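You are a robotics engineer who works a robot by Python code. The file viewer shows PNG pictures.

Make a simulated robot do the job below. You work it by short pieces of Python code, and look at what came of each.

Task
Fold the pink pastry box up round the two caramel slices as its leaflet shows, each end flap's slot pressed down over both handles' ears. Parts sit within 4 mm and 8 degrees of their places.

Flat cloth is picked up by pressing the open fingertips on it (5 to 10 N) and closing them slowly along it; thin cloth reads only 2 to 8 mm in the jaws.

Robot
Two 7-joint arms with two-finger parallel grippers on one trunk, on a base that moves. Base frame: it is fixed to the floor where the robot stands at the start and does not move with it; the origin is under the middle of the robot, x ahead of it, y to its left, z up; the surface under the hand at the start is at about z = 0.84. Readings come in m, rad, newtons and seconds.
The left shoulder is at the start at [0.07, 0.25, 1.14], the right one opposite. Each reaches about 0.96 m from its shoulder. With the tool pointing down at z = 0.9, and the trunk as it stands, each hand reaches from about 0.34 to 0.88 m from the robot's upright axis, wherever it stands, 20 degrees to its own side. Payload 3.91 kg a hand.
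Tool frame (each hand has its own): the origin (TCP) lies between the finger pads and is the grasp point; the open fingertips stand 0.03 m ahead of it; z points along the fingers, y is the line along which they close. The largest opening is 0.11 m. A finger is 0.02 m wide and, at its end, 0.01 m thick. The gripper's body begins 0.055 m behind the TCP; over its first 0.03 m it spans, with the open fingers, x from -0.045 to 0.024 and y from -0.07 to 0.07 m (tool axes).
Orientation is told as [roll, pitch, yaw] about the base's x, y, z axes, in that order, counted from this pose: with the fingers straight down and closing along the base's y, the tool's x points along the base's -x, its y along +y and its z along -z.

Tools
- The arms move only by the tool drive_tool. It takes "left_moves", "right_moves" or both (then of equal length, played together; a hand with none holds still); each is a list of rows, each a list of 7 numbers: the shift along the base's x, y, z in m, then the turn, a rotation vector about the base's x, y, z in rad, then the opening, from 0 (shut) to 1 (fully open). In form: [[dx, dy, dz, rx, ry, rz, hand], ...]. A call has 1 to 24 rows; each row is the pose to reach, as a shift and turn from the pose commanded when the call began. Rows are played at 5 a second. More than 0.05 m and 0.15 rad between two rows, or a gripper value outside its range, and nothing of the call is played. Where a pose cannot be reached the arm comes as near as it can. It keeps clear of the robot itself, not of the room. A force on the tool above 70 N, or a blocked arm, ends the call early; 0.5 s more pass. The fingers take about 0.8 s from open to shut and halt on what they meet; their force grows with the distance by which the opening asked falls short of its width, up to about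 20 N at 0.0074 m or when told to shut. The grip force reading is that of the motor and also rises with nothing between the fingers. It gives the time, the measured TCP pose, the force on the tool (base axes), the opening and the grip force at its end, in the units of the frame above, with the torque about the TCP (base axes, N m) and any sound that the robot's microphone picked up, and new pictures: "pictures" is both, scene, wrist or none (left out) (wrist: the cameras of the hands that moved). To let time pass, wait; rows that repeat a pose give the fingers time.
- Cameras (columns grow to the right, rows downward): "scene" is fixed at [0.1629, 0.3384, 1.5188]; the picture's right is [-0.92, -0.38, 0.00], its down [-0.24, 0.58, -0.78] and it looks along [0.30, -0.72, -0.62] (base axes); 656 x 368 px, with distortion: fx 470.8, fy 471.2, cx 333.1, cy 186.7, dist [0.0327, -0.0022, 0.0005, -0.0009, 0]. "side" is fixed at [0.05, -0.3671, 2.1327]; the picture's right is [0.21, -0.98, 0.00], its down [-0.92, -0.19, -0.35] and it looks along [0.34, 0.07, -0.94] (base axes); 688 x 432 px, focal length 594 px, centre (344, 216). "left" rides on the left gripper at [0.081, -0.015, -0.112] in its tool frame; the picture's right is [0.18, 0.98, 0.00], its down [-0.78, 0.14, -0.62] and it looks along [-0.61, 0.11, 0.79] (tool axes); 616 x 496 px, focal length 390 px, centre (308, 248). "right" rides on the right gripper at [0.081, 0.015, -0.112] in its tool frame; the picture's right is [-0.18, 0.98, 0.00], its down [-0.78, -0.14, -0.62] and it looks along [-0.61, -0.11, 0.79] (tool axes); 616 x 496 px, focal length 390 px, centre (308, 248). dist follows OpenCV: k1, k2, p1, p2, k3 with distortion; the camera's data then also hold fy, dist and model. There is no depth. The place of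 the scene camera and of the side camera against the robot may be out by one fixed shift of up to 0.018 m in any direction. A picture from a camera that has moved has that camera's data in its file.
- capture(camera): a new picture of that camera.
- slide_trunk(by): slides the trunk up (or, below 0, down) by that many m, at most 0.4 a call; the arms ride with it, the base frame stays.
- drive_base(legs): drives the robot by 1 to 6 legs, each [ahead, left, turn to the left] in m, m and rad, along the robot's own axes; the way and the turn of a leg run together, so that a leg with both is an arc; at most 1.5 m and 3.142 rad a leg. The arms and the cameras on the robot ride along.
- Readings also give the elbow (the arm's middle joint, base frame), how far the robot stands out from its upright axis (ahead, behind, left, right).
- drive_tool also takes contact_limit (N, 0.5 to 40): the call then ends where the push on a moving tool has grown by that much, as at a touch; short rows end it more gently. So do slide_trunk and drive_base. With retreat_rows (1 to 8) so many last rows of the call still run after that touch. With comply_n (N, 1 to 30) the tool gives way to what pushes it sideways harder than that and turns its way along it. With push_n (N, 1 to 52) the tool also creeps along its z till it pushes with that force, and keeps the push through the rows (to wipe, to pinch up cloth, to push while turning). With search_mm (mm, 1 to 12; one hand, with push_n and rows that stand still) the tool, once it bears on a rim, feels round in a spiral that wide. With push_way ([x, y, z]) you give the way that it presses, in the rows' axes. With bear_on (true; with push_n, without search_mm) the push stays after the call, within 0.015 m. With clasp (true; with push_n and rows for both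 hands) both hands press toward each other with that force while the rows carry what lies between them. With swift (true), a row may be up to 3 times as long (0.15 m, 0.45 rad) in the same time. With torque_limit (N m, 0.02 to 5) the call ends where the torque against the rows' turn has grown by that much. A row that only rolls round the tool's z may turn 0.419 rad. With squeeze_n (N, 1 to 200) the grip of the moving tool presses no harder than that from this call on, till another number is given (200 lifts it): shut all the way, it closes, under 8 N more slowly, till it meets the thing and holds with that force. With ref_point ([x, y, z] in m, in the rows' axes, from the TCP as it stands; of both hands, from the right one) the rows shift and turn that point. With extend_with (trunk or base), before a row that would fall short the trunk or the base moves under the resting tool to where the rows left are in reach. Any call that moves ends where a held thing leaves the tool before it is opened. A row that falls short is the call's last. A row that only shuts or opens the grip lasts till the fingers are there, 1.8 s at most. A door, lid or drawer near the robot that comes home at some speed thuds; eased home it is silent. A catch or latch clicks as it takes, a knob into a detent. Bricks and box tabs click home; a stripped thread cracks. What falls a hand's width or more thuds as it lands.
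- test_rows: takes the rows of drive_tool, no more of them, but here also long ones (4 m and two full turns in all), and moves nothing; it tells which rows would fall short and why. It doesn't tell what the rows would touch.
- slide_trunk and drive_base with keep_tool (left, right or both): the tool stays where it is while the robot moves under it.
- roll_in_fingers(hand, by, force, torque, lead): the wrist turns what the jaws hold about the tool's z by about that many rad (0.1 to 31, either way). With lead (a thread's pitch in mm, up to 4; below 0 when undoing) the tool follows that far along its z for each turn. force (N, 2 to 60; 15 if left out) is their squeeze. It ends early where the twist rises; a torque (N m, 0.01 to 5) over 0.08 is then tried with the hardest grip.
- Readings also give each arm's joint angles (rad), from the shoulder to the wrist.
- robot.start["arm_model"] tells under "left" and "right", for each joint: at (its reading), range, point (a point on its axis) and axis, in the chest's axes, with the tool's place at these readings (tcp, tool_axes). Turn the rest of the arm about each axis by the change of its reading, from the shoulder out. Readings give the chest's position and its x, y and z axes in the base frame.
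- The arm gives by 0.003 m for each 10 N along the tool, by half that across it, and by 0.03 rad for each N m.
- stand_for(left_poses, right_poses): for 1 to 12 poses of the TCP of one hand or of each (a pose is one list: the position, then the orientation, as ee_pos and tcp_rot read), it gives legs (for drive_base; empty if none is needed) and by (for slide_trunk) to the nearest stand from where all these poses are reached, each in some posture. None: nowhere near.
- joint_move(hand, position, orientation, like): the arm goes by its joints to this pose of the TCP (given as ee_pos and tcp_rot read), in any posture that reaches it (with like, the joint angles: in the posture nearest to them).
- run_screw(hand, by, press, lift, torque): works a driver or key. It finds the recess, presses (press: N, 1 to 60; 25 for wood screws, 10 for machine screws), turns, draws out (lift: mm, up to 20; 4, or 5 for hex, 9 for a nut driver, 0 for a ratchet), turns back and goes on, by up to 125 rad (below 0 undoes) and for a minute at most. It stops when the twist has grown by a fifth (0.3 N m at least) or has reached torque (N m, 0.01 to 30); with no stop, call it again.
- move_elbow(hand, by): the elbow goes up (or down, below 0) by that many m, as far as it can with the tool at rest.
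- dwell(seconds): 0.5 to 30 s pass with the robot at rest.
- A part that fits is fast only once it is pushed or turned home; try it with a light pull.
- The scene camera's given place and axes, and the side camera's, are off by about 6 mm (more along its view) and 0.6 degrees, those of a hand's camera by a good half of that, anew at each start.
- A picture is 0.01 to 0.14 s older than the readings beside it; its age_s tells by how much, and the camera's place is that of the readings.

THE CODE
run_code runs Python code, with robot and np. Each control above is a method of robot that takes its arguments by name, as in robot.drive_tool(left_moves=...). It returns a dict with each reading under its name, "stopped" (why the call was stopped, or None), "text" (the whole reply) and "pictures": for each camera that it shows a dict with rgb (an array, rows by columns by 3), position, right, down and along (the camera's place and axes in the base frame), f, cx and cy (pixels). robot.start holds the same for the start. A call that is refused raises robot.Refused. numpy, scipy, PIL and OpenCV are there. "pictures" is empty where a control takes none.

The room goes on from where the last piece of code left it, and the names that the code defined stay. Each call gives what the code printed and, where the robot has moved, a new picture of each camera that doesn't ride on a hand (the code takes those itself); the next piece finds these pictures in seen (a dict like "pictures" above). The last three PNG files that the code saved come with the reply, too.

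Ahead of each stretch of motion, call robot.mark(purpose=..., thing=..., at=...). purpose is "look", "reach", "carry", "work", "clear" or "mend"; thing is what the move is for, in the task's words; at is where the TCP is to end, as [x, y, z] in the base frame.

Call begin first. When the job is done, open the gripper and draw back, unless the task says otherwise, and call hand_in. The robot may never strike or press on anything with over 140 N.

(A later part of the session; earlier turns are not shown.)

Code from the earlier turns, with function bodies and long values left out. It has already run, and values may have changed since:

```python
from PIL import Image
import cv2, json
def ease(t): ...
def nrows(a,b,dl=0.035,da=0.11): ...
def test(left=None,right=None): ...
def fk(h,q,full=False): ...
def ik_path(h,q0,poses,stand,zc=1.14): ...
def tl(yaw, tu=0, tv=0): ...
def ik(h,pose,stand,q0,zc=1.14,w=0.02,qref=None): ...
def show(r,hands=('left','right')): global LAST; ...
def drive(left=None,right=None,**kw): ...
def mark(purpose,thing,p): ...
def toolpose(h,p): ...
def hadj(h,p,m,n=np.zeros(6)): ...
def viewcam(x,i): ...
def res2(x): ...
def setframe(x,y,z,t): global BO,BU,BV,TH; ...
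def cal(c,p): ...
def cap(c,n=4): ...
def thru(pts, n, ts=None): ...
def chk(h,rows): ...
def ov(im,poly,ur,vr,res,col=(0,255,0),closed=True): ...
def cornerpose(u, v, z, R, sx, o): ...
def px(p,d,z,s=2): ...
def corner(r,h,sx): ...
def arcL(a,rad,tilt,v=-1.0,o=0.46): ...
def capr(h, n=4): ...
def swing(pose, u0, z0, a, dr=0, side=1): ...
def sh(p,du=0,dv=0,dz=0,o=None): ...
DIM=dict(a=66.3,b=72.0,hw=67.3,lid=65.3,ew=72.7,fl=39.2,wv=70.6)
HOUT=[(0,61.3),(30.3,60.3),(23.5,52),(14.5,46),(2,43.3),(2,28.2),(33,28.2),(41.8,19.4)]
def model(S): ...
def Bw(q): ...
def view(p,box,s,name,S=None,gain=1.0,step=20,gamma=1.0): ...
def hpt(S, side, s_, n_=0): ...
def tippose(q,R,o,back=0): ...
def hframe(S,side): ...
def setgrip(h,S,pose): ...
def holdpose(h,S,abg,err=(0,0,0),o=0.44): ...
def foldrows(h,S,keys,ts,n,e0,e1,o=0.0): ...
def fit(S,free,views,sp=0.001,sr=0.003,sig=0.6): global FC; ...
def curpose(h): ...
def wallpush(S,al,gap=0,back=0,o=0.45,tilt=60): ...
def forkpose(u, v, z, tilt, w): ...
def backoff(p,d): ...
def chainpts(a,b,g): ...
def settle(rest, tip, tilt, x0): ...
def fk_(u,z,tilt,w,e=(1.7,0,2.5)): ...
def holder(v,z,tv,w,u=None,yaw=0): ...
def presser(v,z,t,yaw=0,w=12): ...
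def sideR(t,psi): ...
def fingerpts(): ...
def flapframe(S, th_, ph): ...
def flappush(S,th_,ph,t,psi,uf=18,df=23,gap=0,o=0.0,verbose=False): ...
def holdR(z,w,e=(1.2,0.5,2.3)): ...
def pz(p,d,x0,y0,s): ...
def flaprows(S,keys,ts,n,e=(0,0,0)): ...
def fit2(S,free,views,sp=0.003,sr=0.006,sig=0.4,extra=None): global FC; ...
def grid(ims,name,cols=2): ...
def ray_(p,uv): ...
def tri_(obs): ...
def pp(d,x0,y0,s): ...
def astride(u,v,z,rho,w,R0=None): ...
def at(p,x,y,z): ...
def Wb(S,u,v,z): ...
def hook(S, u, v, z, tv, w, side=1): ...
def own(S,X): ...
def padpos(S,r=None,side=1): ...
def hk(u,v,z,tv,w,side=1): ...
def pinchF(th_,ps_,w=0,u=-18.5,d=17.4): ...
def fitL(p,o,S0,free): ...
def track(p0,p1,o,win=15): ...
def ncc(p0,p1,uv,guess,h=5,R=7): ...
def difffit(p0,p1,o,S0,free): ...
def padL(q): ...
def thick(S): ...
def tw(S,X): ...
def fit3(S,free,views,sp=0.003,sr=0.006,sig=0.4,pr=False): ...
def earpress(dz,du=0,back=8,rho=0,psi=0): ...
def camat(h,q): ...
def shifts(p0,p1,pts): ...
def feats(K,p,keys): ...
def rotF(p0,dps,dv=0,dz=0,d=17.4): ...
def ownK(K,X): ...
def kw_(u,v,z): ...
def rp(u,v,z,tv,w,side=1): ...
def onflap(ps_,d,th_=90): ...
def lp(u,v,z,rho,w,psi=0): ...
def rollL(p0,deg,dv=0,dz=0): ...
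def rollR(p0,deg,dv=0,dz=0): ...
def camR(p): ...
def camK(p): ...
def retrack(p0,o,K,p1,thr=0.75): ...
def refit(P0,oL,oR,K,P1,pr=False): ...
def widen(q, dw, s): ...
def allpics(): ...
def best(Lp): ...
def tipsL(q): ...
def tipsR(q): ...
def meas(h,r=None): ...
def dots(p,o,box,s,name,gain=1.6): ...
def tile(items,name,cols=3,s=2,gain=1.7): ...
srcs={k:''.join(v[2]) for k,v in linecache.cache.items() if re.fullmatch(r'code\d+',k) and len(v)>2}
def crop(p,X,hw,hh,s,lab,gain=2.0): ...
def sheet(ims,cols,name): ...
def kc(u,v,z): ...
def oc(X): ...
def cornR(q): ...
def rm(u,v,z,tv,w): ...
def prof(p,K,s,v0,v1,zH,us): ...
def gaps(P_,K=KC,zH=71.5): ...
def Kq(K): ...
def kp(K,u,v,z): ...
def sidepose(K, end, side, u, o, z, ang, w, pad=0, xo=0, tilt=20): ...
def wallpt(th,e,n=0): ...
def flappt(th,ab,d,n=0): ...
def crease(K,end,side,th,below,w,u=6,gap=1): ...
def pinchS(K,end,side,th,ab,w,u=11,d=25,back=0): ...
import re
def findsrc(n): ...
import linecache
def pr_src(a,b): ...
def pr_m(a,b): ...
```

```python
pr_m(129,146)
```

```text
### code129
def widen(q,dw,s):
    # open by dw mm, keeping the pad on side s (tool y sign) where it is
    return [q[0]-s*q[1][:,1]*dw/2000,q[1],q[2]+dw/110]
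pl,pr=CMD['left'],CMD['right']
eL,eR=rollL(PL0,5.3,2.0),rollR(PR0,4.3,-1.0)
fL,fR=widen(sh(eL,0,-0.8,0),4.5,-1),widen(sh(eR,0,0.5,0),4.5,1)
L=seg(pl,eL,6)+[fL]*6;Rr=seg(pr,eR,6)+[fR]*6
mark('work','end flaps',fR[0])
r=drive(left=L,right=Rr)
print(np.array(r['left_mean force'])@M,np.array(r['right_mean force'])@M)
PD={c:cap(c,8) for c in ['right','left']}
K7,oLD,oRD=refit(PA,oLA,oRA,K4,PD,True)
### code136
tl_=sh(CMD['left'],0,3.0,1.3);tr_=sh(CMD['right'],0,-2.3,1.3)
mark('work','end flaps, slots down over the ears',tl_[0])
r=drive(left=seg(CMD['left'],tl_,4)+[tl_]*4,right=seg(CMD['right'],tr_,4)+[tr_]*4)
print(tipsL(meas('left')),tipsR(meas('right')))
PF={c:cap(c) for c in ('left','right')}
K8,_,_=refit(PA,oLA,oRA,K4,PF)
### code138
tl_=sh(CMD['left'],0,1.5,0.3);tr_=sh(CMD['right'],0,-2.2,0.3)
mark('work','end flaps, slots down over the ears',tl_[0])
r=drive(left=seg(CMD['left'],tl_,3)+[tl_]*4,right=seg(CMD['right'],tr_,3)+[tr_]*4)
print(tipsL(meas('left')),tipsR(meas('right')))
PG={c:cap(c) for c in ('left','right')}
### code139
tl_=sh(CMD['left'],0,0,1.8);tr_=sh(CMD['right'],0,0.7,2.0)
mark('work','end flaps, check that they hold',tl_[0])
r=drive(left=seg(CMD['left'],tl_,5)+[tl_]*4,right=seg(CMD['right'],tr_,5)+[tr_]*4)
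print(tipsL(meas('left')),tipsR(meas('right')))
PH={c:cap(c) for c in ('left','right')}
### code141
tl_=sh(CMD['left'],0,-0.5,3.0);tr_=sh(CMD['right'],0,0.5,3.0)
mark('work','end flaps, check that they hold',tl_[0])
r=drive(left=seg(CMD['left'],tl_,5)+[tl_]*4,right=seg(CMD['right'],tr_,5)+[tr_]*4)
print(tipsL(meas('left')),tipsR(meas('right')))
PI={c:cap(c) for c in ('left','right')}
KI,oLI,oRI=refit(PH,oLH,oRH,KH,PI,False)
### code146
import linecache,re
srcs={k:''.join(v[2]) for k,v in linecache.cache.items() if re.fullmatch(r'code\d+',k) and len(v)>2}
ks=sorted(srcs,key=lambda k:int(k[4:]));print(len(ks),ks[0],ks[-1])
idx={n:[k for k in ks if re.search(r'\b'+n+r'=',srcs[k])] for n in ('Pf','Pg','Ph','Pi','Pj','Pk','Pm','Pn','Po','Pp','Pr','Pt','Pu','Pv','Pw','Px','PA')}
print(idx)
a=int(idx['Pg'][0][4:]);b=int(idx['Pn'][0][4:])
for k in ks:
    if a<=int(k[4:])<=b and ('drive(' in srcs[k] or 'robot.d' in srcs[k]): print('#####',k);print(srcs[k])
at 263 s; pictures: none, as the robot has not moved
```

```python
srcs={k:''.join(v[2]) for k,v in linecache.cache.items() if re.fullmatch(r'code\d+',k) and len(v)>2}
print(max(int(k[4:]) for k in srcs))
def pr_m(a,b):
    for i in range(a,b+1):
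        k='code%d'%i
        if k in srcs and ('drive(' in srcs[k] or 'dwell(' in srcs[k]) and 'pr_m' not in srcs[k]:
            print('###',k);print('\n'.join(l for l in srcs[k].split('\n') if l.strip() and not l.startswith(('view(','zoom(','print('))))
pr_m(147,185)
```

```text
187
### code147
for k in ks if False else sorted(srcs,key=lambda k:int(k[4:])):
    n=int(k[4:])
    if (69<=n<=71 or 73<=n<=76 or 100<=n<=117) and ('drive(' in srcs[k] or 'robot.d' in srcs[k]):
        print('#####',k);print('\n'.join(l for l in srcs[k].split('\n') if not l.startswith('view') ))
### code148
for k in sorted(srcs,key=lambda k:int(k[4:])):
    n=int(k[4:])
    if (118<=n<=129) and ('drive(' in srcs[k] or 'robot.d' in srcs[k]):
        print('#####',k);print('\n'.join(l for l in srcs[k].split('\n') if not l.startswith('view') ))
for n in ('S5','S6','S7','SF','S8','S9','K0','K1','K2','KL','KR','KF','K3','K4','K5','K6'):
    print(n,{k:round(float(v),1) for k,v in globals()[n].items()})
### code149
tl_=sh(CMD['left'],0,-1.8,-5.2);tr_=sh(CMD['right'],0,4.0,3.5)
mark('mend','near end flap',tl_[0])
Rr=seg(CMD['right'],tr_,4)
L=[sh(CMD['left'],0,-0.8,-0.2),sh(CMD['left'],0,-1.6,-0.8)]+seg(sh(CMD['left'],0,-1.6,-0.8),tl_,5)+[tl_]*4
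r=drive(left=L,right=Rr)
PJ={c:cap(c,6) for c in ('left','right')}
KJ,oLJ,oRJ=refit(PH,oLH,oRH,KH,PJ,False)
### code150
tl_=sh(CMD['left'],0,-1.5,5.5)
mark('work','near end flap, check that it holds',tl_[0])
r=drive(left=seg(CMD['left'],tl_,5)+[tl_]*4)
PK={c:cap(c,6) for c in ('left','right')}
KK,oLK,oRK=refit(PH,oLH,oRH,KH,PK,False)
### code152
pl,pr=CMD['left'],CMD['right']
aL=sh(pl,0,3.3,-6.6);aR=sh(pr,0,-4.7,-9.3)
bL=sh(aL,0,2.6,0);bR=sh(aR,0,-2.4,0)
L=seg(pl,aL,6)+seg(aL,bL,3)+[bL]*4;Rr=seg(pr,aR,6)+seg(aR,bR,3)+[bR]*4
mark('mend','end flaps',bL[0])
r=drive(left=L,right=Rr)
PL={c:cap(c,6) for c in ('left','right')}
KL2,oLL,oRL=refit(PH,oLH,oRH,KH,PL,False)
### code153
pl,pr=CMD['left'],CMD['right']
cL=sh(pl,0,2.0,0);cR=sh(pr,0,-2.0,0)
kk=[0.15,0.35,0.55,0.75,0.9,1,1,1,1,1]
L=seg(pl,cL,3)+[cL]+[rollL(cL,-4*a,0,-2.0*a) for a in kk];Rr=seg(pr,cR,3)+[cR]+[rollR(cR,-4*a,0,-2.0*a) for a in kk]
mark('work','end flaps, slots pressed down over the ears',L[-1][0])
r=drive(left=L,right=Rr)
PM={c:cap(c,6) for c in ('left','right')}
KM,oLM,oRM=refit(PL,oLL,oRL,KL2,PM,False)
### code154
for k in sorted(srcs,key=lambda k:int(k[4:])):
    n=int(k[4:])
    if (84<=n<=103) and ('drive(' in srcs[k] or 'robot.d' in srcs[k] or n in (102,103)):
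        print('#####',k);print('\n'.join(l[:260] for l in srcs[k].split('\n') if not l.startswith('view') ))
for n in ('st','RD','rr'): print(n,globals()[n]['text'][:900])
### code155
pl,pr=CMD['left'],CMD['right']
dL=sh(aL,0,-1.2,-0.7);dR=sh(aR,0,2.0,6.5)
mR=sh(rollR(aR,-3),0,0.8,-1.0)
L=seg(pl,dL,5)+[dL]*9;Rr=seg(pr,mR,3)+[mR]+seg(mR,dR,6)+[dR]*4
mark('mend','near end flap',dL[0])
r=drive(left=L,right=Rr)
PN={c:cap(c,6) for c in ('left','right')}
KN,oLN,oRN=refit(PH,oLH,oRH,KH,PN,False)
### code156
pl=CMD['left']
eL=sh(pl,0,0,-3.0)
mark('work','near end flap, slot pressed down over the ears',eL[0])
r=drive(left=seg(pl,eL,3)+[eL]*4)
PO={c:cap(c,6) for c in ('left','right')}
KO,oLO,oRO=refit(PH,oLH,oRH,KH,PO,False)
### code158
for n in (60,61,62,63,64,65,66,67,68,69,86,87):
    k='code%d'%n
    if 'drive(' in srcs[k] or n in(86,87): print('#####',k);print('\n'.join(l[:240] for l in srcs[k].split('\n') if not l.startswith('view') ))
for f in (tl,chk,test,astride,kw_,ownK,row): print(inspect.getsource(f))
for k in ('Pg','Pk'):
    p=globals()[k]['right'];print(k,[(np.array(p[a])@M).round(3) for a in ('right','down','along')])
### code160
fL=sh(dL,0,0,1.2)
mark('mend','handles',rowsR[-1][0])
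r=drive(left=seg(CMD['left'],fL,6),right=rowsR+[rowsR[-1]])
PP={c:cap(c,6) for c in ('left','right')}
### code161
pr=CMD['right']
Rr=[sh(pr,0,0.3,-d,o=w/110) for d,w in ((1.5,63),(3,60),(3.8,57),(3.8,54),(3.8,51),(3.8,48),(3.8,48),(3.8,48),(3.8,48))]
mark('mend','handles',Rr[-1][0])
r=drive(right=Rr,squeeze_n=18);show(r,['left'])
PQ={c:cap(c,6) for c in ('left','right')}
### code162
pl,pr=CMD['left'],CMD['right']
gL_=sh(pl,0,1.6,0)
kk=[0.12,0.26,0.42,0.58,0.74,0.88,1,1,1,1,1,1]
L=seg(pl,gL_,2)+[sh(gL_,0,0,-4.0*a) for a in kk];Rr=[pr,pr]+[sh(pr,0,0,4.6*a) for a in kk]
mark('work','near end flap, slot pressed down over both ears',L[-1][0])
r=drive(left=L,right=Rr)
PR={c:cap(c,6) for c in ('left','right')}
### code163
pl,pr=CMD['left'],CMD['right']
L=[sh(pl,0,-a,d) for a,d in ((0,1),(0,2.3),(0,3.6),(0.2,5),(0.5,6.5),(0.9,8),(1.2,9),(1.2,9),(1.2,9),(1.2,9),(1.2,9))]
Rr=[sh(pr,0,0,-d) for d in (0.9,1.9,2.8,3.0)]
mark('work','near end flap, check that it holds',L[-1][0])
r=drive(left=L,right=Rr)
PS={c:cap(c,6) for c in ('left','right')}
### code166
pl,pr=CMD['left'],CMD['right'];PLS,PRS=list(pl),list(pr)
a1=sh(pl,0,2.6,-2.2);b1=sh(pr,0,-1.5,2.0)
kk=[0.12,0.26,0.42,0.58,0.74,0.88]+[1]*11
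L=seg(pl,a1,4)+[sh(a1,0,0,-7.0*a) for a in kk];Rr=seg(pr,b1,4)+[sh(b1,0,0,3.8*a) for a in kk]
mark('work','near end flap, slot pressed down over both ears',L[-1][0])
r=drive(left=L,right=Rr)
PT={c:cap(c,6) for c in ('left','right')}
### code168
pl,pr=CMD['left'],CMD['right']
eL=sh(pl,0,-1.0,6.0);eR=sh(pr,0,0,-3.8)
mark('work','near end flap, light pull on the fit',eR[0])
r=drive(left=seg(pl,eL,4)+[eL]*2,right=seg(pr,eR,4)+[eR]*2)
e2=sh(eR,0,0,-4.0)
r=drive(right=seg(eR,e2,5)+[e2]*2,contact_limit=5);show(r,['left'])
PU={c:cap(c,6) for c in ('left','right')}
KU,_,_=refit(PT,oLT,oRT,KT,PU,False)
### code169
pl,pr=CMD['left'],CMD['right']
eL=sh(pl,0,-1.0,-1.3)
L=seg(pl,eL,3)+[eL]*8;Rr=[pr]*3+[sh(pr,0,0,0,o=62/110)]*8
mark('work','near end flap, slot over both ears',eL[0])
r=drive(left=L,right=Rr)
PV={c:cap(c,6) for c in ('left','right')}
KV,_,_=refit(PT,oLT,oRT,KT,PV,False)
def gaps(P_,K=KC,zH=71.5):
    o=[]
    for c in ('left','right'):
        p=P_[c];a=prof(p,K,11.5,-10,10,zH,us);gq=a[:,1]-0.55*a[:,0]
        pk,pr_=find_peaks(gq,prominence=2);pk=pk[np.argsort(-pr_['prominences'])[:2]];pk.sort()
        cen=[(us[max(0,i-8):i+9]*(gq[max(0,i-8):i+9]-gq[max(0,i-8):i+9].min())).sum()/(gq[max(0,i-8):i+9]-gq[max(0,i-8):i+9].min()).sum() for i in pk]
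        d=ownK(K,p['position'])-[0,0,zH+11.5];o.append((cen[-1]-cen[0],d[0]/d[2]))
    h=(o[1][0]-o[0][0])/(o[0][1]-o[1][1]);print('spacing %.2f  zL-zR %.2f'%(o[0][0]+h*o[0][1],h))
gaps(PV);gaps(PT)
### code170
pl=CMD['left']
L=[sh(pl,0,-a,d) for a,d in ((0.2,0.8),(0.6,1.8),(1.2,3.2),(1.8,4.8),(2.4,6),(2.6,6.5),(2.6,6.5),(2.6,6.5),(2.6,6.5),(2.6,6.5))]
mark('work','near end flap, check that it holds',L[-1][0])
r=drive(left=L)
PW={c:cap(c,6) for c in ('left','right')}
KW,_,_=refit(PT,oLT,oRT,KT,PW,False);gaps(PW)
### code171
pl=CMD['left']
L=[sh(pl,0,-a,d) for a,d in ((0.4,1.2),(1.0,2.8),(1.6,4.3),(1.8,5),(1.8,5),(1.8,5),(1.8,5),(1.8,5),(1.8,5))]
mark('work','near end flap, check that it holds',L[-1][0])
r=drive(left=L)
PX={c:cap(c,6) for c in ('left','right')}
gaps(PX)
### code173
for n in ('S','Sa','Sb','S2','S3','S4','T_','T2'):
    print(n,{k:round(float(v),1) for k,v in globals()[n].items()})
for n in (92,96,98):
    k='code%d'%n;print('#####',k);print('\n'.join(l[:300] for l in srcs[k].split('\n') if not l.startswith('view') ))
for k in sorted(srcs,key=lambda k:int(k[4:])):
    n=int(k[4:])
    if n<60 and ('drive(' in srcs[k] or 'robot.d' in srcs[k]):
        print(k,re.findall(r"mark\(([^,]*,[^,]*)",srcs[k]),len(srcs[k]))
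at 263 s; pictures: none, as the robot has not moved
```

```python
def crop(p,box,s,g):
    x0,y0,x1,y1=box
    a=np.clip(p['rgb'].astype(float)*g,0,255).astype(np.uint8)
    return Image.fromarray(cv2.resize(a[y0:y1,x0:x1],None,fx=s,fy=s,interpolation=cv2.INTER_CUBIC))
grid([crop(globals()[k]['left'],(170,70,400,240),3,1.8) for k in ('Pg','Ph','Pi','Pj','Pk','Pn')],'a.png',2)
grid([crop(globals()[k]['right'],(170,0,400,200),3,1.8) for k in ('Pg','Ph','Pi','Pj','Pk','Pn')],'b.png',2)
```

```text
at 263 s; pictures: a.png, b.png
```

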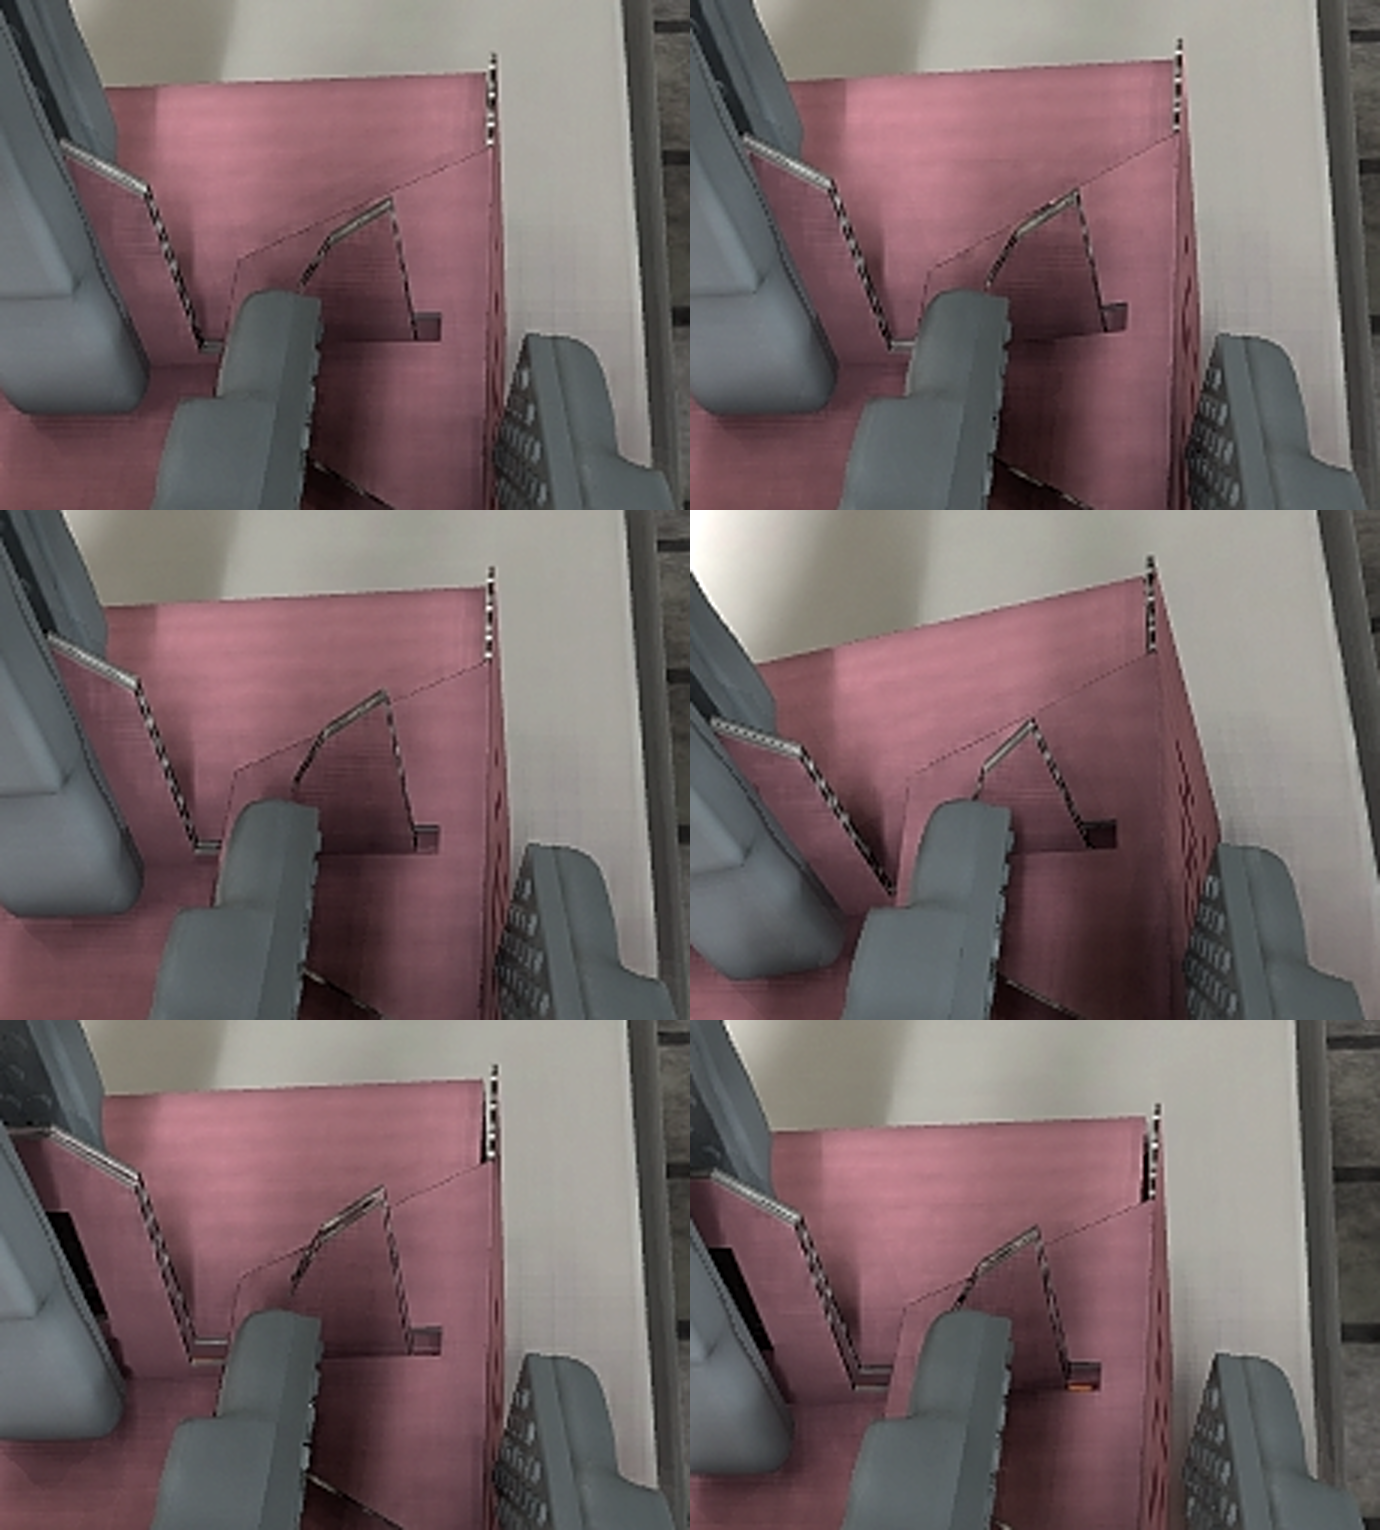

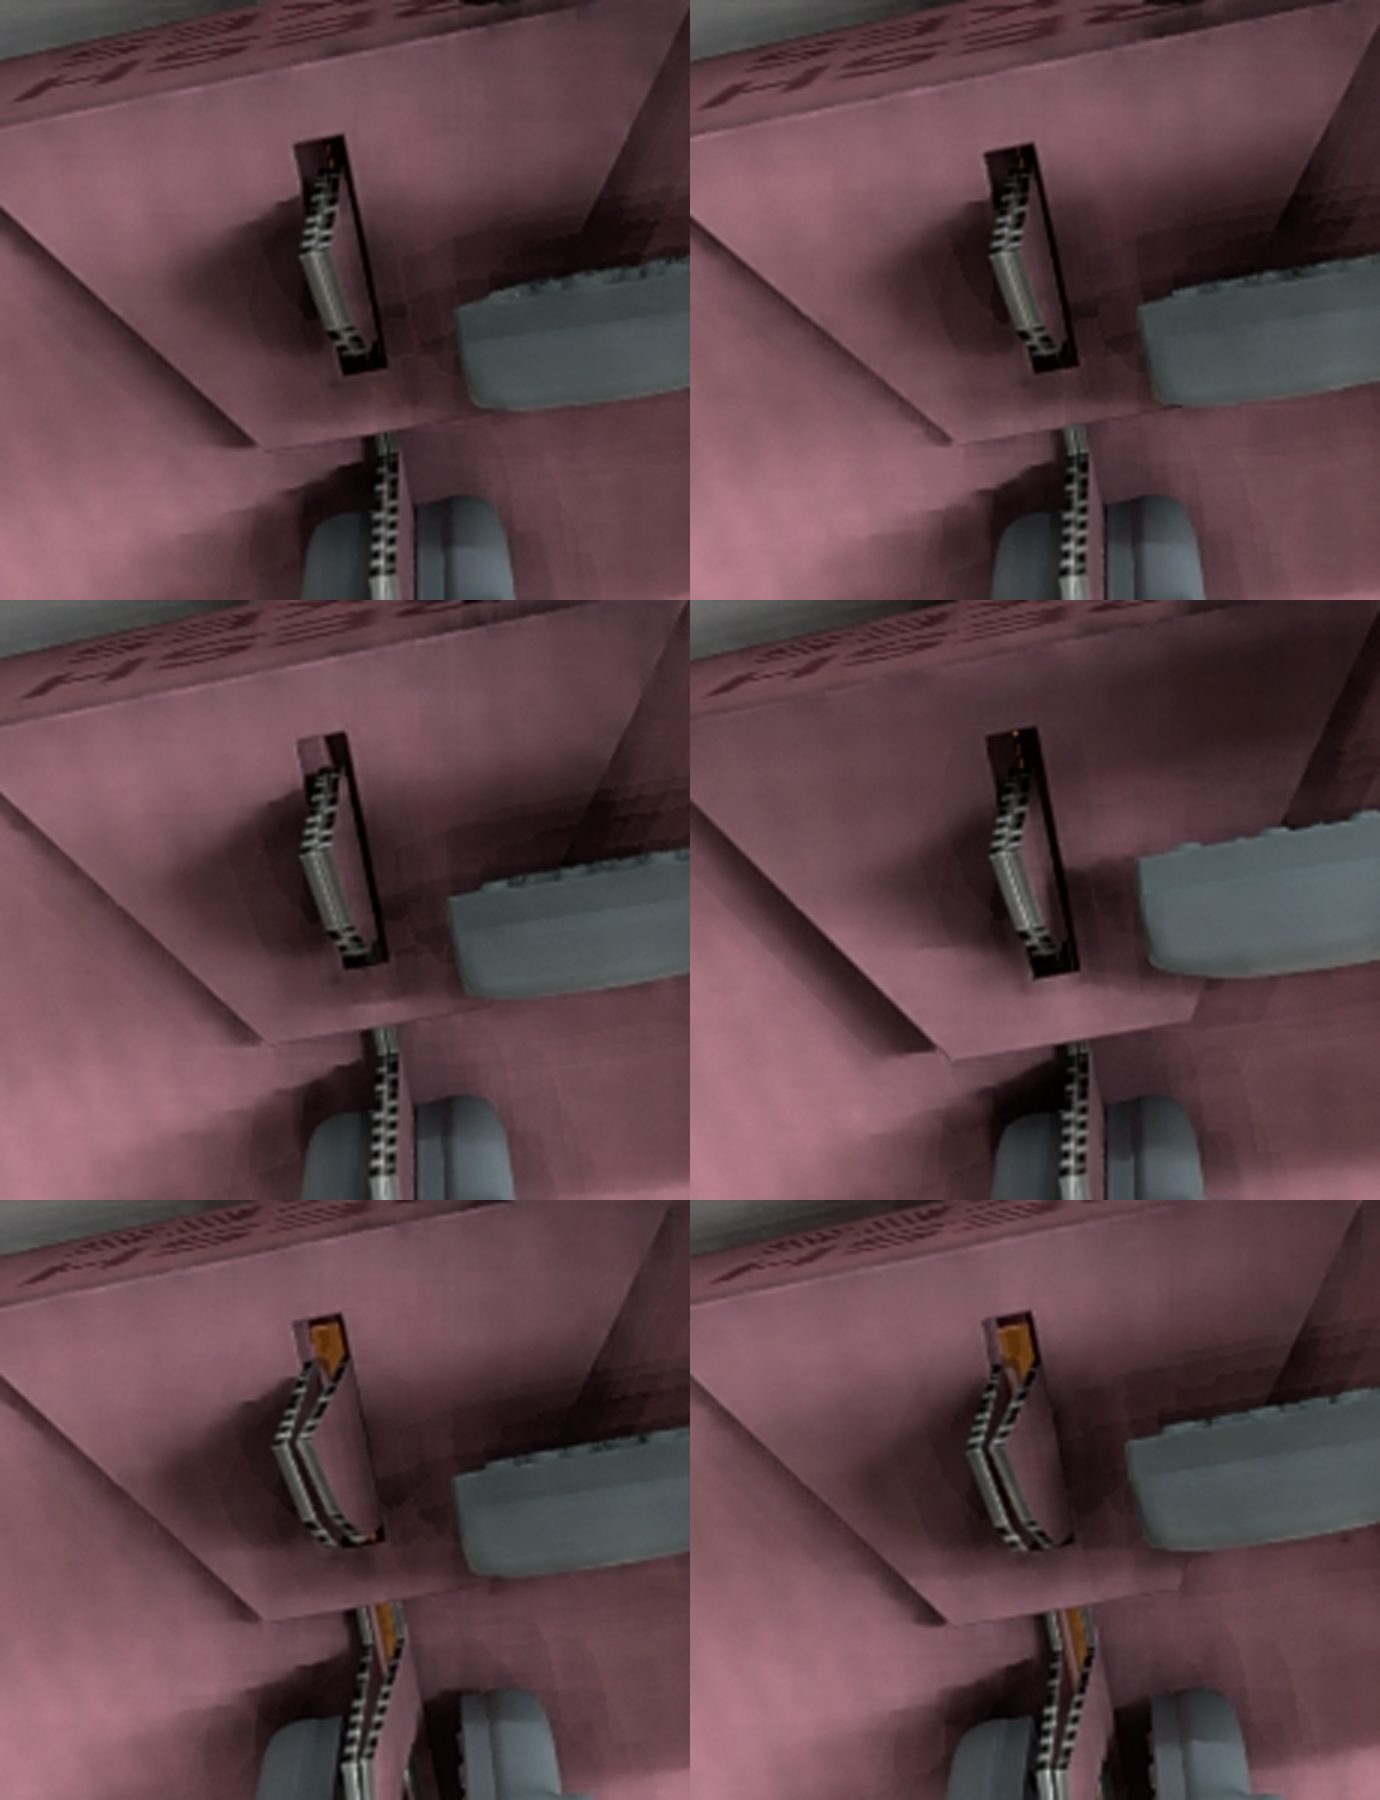

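```python
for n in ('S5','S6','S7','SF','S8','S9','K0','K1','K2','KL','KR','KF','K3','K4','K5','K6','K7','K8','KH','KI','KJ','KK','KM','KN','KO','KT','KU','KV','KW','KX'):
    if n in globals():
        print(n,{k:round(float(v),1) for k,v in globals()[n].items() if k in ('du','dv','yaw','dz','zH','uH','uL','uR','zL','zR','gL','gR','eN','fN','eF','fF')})
grid([crop(globals()[k]['left'],(120,60,420,260),2.3,1.8) for k in ('Pn','Po','Pp','Pq','Pr','Pt','Pu','Pw')],'a.png',2)
```

```text
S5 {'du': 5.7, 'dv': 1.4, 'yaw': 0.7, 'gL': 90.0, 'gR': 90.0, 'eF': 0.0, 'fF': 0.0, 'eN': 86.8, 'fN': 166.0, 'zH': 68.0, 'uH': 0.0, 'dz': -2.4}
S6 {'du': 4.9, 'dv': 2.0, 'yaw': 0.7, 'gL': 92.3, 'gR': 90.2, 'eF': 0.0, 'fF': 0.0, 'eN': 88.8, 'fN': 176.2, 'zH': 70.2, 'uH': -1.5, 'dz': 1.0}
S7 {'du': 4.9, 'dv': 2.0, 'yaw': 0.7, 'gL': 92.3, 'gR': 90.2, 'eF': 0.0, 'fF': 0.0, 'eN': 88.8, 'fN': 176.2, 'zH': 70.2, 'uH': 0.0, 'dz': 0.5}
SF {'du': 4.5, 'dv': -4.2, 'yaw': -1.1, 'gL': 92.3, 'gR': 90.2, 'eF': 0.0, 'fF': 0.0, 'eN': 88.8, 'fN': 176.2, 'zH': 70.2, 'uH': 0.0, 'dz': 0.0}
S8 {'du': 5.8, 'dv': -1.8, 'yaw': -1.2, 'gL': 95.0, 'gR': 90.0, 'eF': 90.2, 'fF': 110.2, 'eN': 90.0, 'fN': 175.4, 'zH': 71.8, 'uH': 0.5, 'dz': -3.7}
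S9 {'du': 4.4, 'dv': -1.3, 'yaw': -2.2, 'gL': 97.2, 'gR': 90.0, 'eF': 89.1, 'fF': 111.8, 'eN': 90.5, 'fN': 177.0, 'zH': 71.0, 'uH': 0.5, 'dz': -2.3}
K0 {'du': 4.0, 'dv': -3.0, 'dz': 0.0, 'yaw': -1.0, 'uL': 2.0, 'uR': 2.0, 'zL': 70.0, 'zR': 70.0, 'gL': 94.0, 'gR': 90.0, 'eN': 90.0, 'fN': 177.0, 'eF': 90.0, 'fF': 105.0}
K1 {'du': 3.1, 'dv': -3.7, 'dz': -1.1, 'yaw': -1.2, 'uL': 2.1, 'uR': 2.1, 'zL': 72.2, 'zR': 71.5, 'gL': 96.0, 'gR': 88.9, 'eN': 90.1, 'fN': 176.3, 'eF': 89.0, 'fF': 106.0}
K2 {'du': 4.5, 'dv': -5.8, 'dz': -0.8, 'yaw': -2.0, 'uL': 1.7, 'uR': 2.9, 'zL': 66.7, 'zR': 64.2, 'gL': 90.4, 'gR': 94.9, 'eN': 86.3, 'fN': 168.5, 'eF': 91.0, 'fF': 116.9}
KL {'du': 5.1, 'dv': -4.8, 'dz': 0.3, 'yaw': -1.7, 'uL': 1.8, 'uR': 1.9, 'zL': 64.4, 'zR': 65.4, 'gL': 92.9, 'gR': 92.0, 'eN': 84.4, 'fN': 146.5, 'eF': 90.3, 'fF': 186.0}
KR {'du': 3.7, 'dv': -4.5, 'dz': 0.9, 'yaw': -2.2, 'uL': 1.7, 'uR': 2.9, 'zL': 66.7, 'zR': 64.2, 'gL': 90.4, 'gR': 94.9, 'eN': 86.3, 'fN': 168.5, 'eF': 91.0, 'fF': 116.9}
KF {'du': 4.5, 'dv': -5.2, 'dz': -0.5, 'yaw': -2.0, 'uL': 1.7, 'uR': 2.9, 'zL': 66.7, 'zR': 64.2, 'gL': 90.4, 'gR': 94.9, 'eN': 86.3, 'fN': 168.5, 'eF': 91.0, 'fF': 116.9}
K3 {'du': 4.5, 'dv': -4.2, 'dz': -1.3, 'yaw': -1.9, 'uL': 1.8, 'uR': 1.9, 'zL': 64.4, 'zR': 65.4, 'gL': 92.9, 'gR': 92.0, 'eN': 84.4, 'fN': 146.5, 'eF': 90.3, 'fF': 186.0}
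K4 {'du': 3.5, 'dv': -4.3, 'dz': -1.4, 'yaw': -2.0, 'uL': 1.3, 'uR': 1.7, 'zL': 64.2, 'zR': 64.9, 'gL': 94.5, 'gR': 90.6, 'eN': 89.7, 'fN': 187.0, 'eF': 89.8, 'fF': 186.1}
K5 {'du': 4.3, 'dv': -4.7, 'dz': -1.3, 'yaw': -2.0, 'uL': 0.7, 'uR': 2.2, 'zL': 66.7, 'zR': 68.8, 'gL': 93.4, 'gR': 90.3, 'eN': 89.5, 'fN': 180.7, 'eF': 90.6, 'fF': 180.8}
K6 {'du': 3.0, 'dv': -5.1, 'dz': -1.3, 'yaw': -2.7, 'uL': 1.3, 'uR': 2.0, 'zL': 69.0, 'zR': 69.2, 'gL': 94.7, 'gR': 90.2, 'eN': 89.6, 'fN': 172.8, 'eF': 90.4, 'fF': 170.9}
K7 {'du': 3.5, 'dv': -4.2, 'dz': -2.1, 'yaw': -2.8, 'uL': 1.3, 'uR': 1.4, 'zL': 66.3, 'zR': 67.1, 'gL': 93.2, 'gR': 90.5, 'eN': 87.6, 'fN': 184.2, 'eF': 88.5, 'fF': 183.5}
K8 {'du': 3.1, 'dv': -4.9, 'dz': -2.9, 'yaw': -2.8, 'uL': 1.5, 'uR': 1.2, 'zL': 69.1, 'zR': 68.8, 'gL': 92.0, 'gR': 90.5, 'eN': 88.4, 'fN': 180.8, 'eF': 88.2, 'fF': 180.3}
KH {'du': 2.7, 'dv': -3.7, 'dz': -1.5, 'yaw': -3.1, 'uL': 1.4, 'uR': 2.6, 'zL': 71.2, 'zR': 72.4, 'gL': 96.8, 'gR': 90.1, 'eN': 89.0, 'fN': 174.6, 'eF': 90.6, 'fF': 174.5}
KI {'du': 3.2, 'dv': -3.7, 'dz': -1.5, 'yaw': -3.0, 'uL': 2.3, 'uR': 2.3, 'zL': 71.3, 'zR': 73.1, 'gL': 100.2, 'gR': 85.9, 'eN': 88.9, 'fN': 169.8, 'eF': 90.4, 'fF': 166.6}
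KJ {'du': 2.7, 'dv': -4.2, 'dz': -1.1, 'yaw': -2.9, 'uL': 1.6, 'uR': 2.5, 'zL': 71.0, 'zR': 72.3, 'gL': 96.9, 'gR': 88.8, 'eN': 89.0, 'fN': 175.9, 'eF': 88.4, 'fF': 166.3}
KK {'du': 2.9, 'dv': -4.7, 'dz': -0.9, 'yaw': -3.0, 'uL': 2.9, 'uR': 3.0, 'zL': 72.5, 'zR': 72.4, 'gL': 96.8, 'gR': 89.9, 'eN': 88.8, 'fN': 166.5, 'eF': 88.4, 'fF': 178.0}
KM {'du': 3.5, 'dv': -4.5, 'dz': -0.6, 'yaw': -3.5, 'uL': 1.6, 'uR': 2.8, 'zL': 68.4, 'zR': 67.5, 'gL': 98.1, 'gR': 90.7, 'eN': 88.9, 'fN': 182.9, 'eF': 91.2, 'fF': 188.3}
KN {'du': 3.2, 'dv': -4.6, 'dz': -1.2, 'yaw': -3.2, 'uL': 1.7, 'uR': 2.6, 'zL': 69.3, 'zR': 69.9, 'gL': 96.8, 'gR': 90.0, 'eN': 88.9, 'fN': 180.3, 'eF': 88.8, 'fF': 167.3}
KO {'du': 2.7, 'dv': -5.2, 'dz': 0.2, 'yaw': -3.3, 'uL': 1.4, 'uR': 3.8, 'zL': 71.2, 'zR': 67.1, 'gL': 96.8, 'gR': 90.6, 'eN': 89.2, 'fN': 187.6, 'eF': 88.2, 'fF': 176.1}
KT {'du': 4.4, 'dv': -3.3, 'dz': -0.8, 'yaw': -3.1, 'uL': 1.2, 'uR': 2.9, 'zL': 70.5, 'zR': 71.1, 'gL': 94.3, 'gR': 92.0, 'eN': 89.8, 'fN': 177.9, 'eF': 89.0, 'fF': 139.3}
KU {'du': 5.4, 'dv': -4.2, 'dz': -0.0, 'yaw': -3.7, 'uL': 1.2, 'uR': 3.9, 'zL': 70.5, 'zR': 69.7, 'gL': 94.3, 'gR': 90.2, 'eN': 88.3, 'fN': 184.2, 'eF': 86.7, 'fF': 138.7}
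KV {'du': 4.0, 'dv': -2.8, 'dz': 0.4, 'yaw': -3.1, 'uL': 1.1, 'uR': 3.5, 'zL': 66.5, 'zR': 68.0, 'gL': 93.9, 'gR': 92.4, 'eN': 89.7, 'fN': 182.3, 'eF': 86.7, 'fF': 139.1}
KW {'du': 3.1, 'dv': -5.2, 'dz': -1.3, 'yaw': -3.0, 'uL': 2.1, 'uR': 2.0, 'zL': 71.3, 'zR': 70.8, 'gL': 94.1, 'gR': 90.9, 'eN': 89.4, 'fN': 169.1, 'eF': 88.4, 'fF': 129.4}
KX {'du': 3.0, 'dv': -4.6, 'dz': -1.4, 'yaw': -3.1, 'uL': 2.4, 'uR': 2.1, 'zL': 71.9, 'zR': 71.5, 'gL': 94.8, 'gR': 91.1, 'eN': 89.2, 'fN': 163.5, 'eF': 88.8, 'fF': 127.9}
at 263 s; pictures: a.png
```

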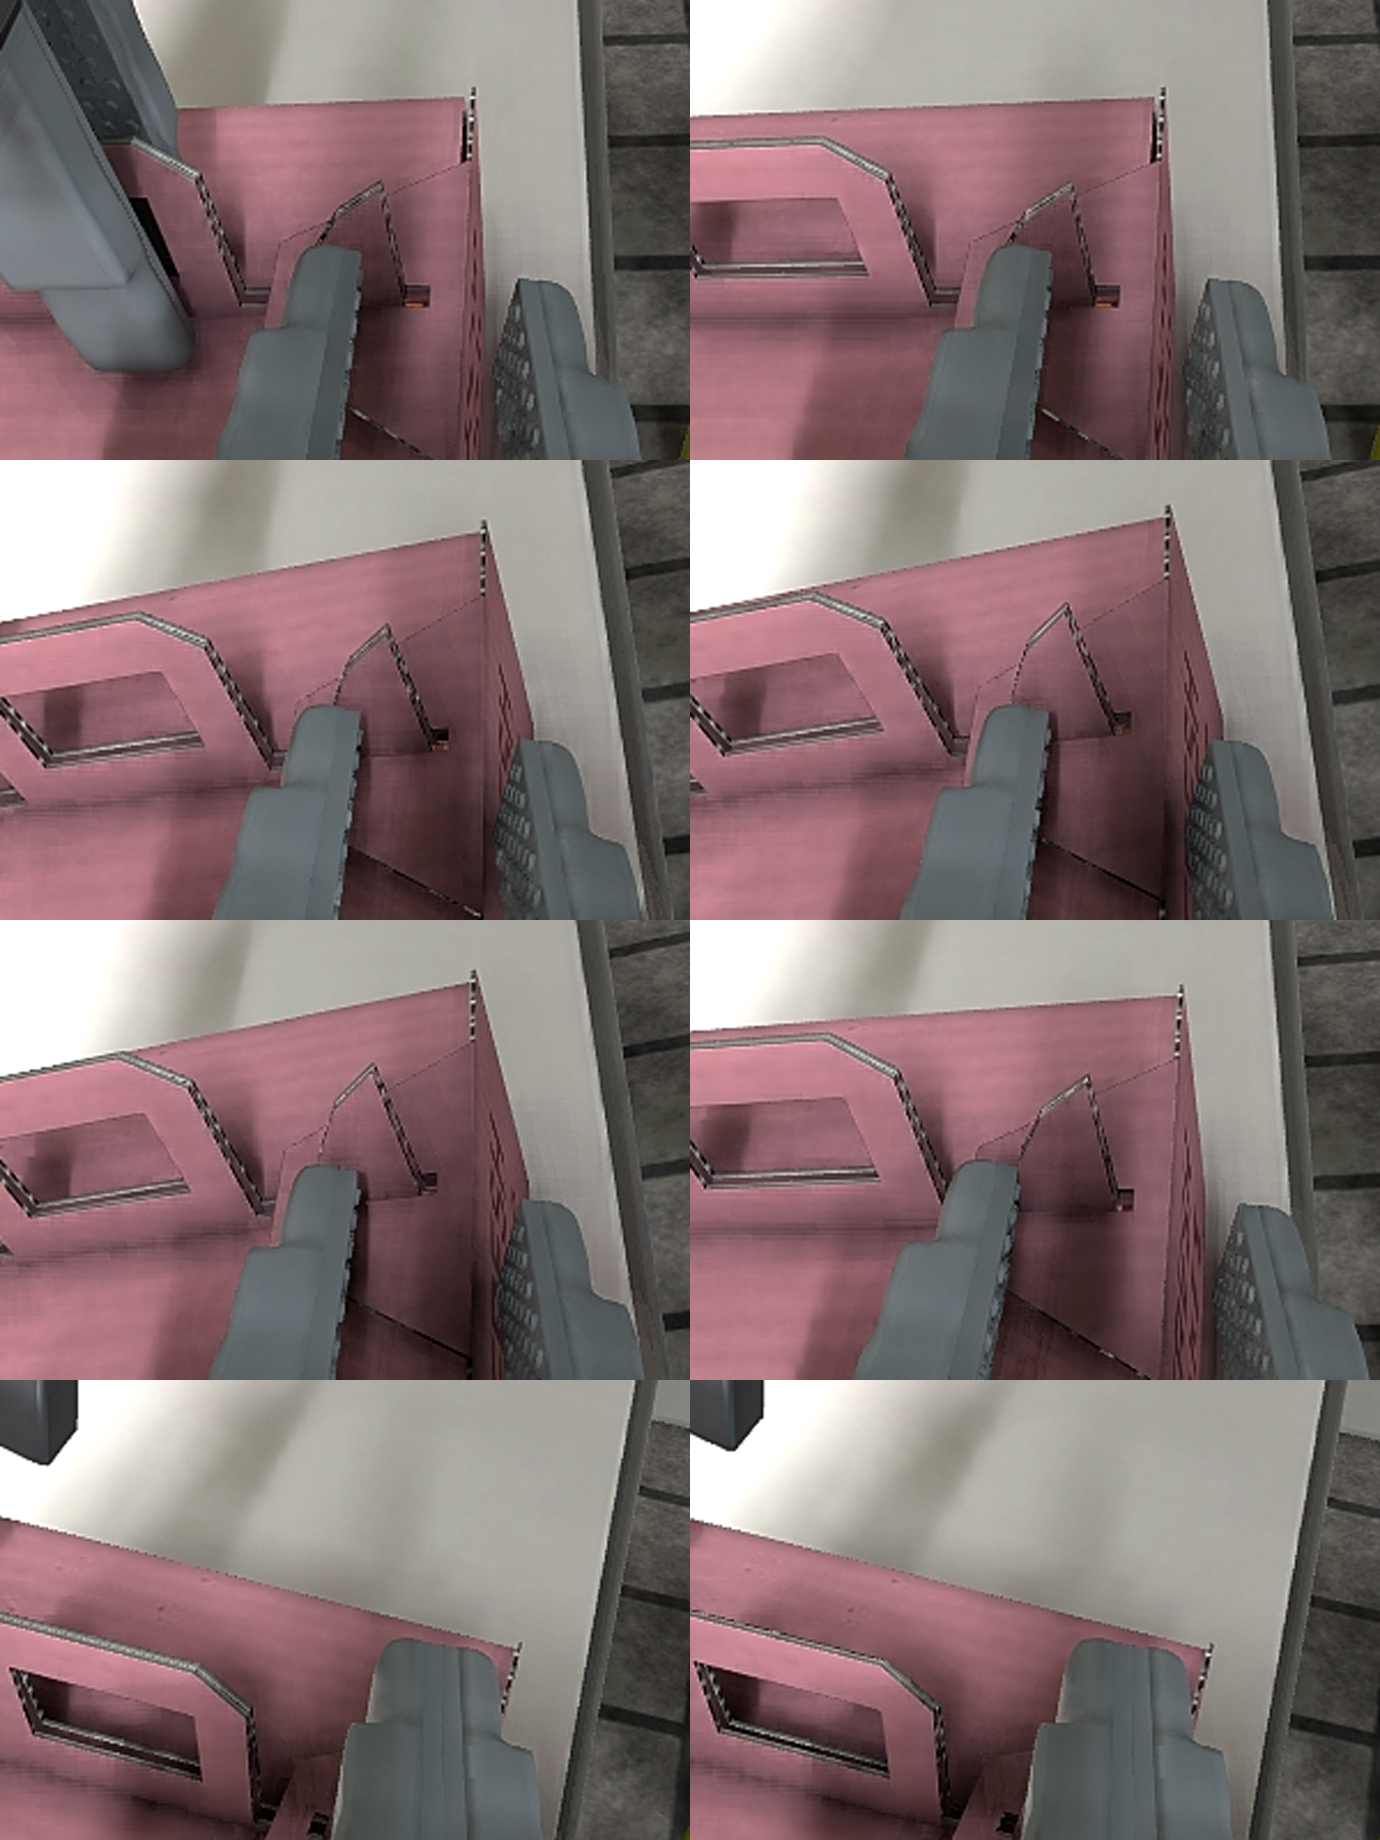

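```python
ks=[(k,c) for k in ('P3','P4','P5','P6','P7','P8','Pa','Pb','Pc','Pd') for c in ('left','right') if c in globals()[k]]
print(ks)
ims=[]
from PIL import ImageDraw
for k,c in ks:
    im=crop(globals()[k][c],(0,0,616,340),0.75,1.3);ImageDraw.Draw(im).text((5,5),k+c,fill=(255,255,0));ims.append(im)
grid(ims,'a.png',4)
```

```text
[('P3', 'left'), ('P3', 'right'), ('P4', 'left'), ('P4', 'right'), ('P5', 'left'), ('P5', 'right'), ('P6', 'left'), ('P6', 'right'), ('P7', 'left'), ('P7', 'right'), ('P8', 'left'), ('Pa', 'left'), ('Pa', 'right'), ('Pb', 'left'), ('Pb', 'right'), ('Pc', 'left'), ('Pc', 'right'), ('Pd', 'left'), ('Pd', 'right')]
at 263 s; pictures: a.png
```

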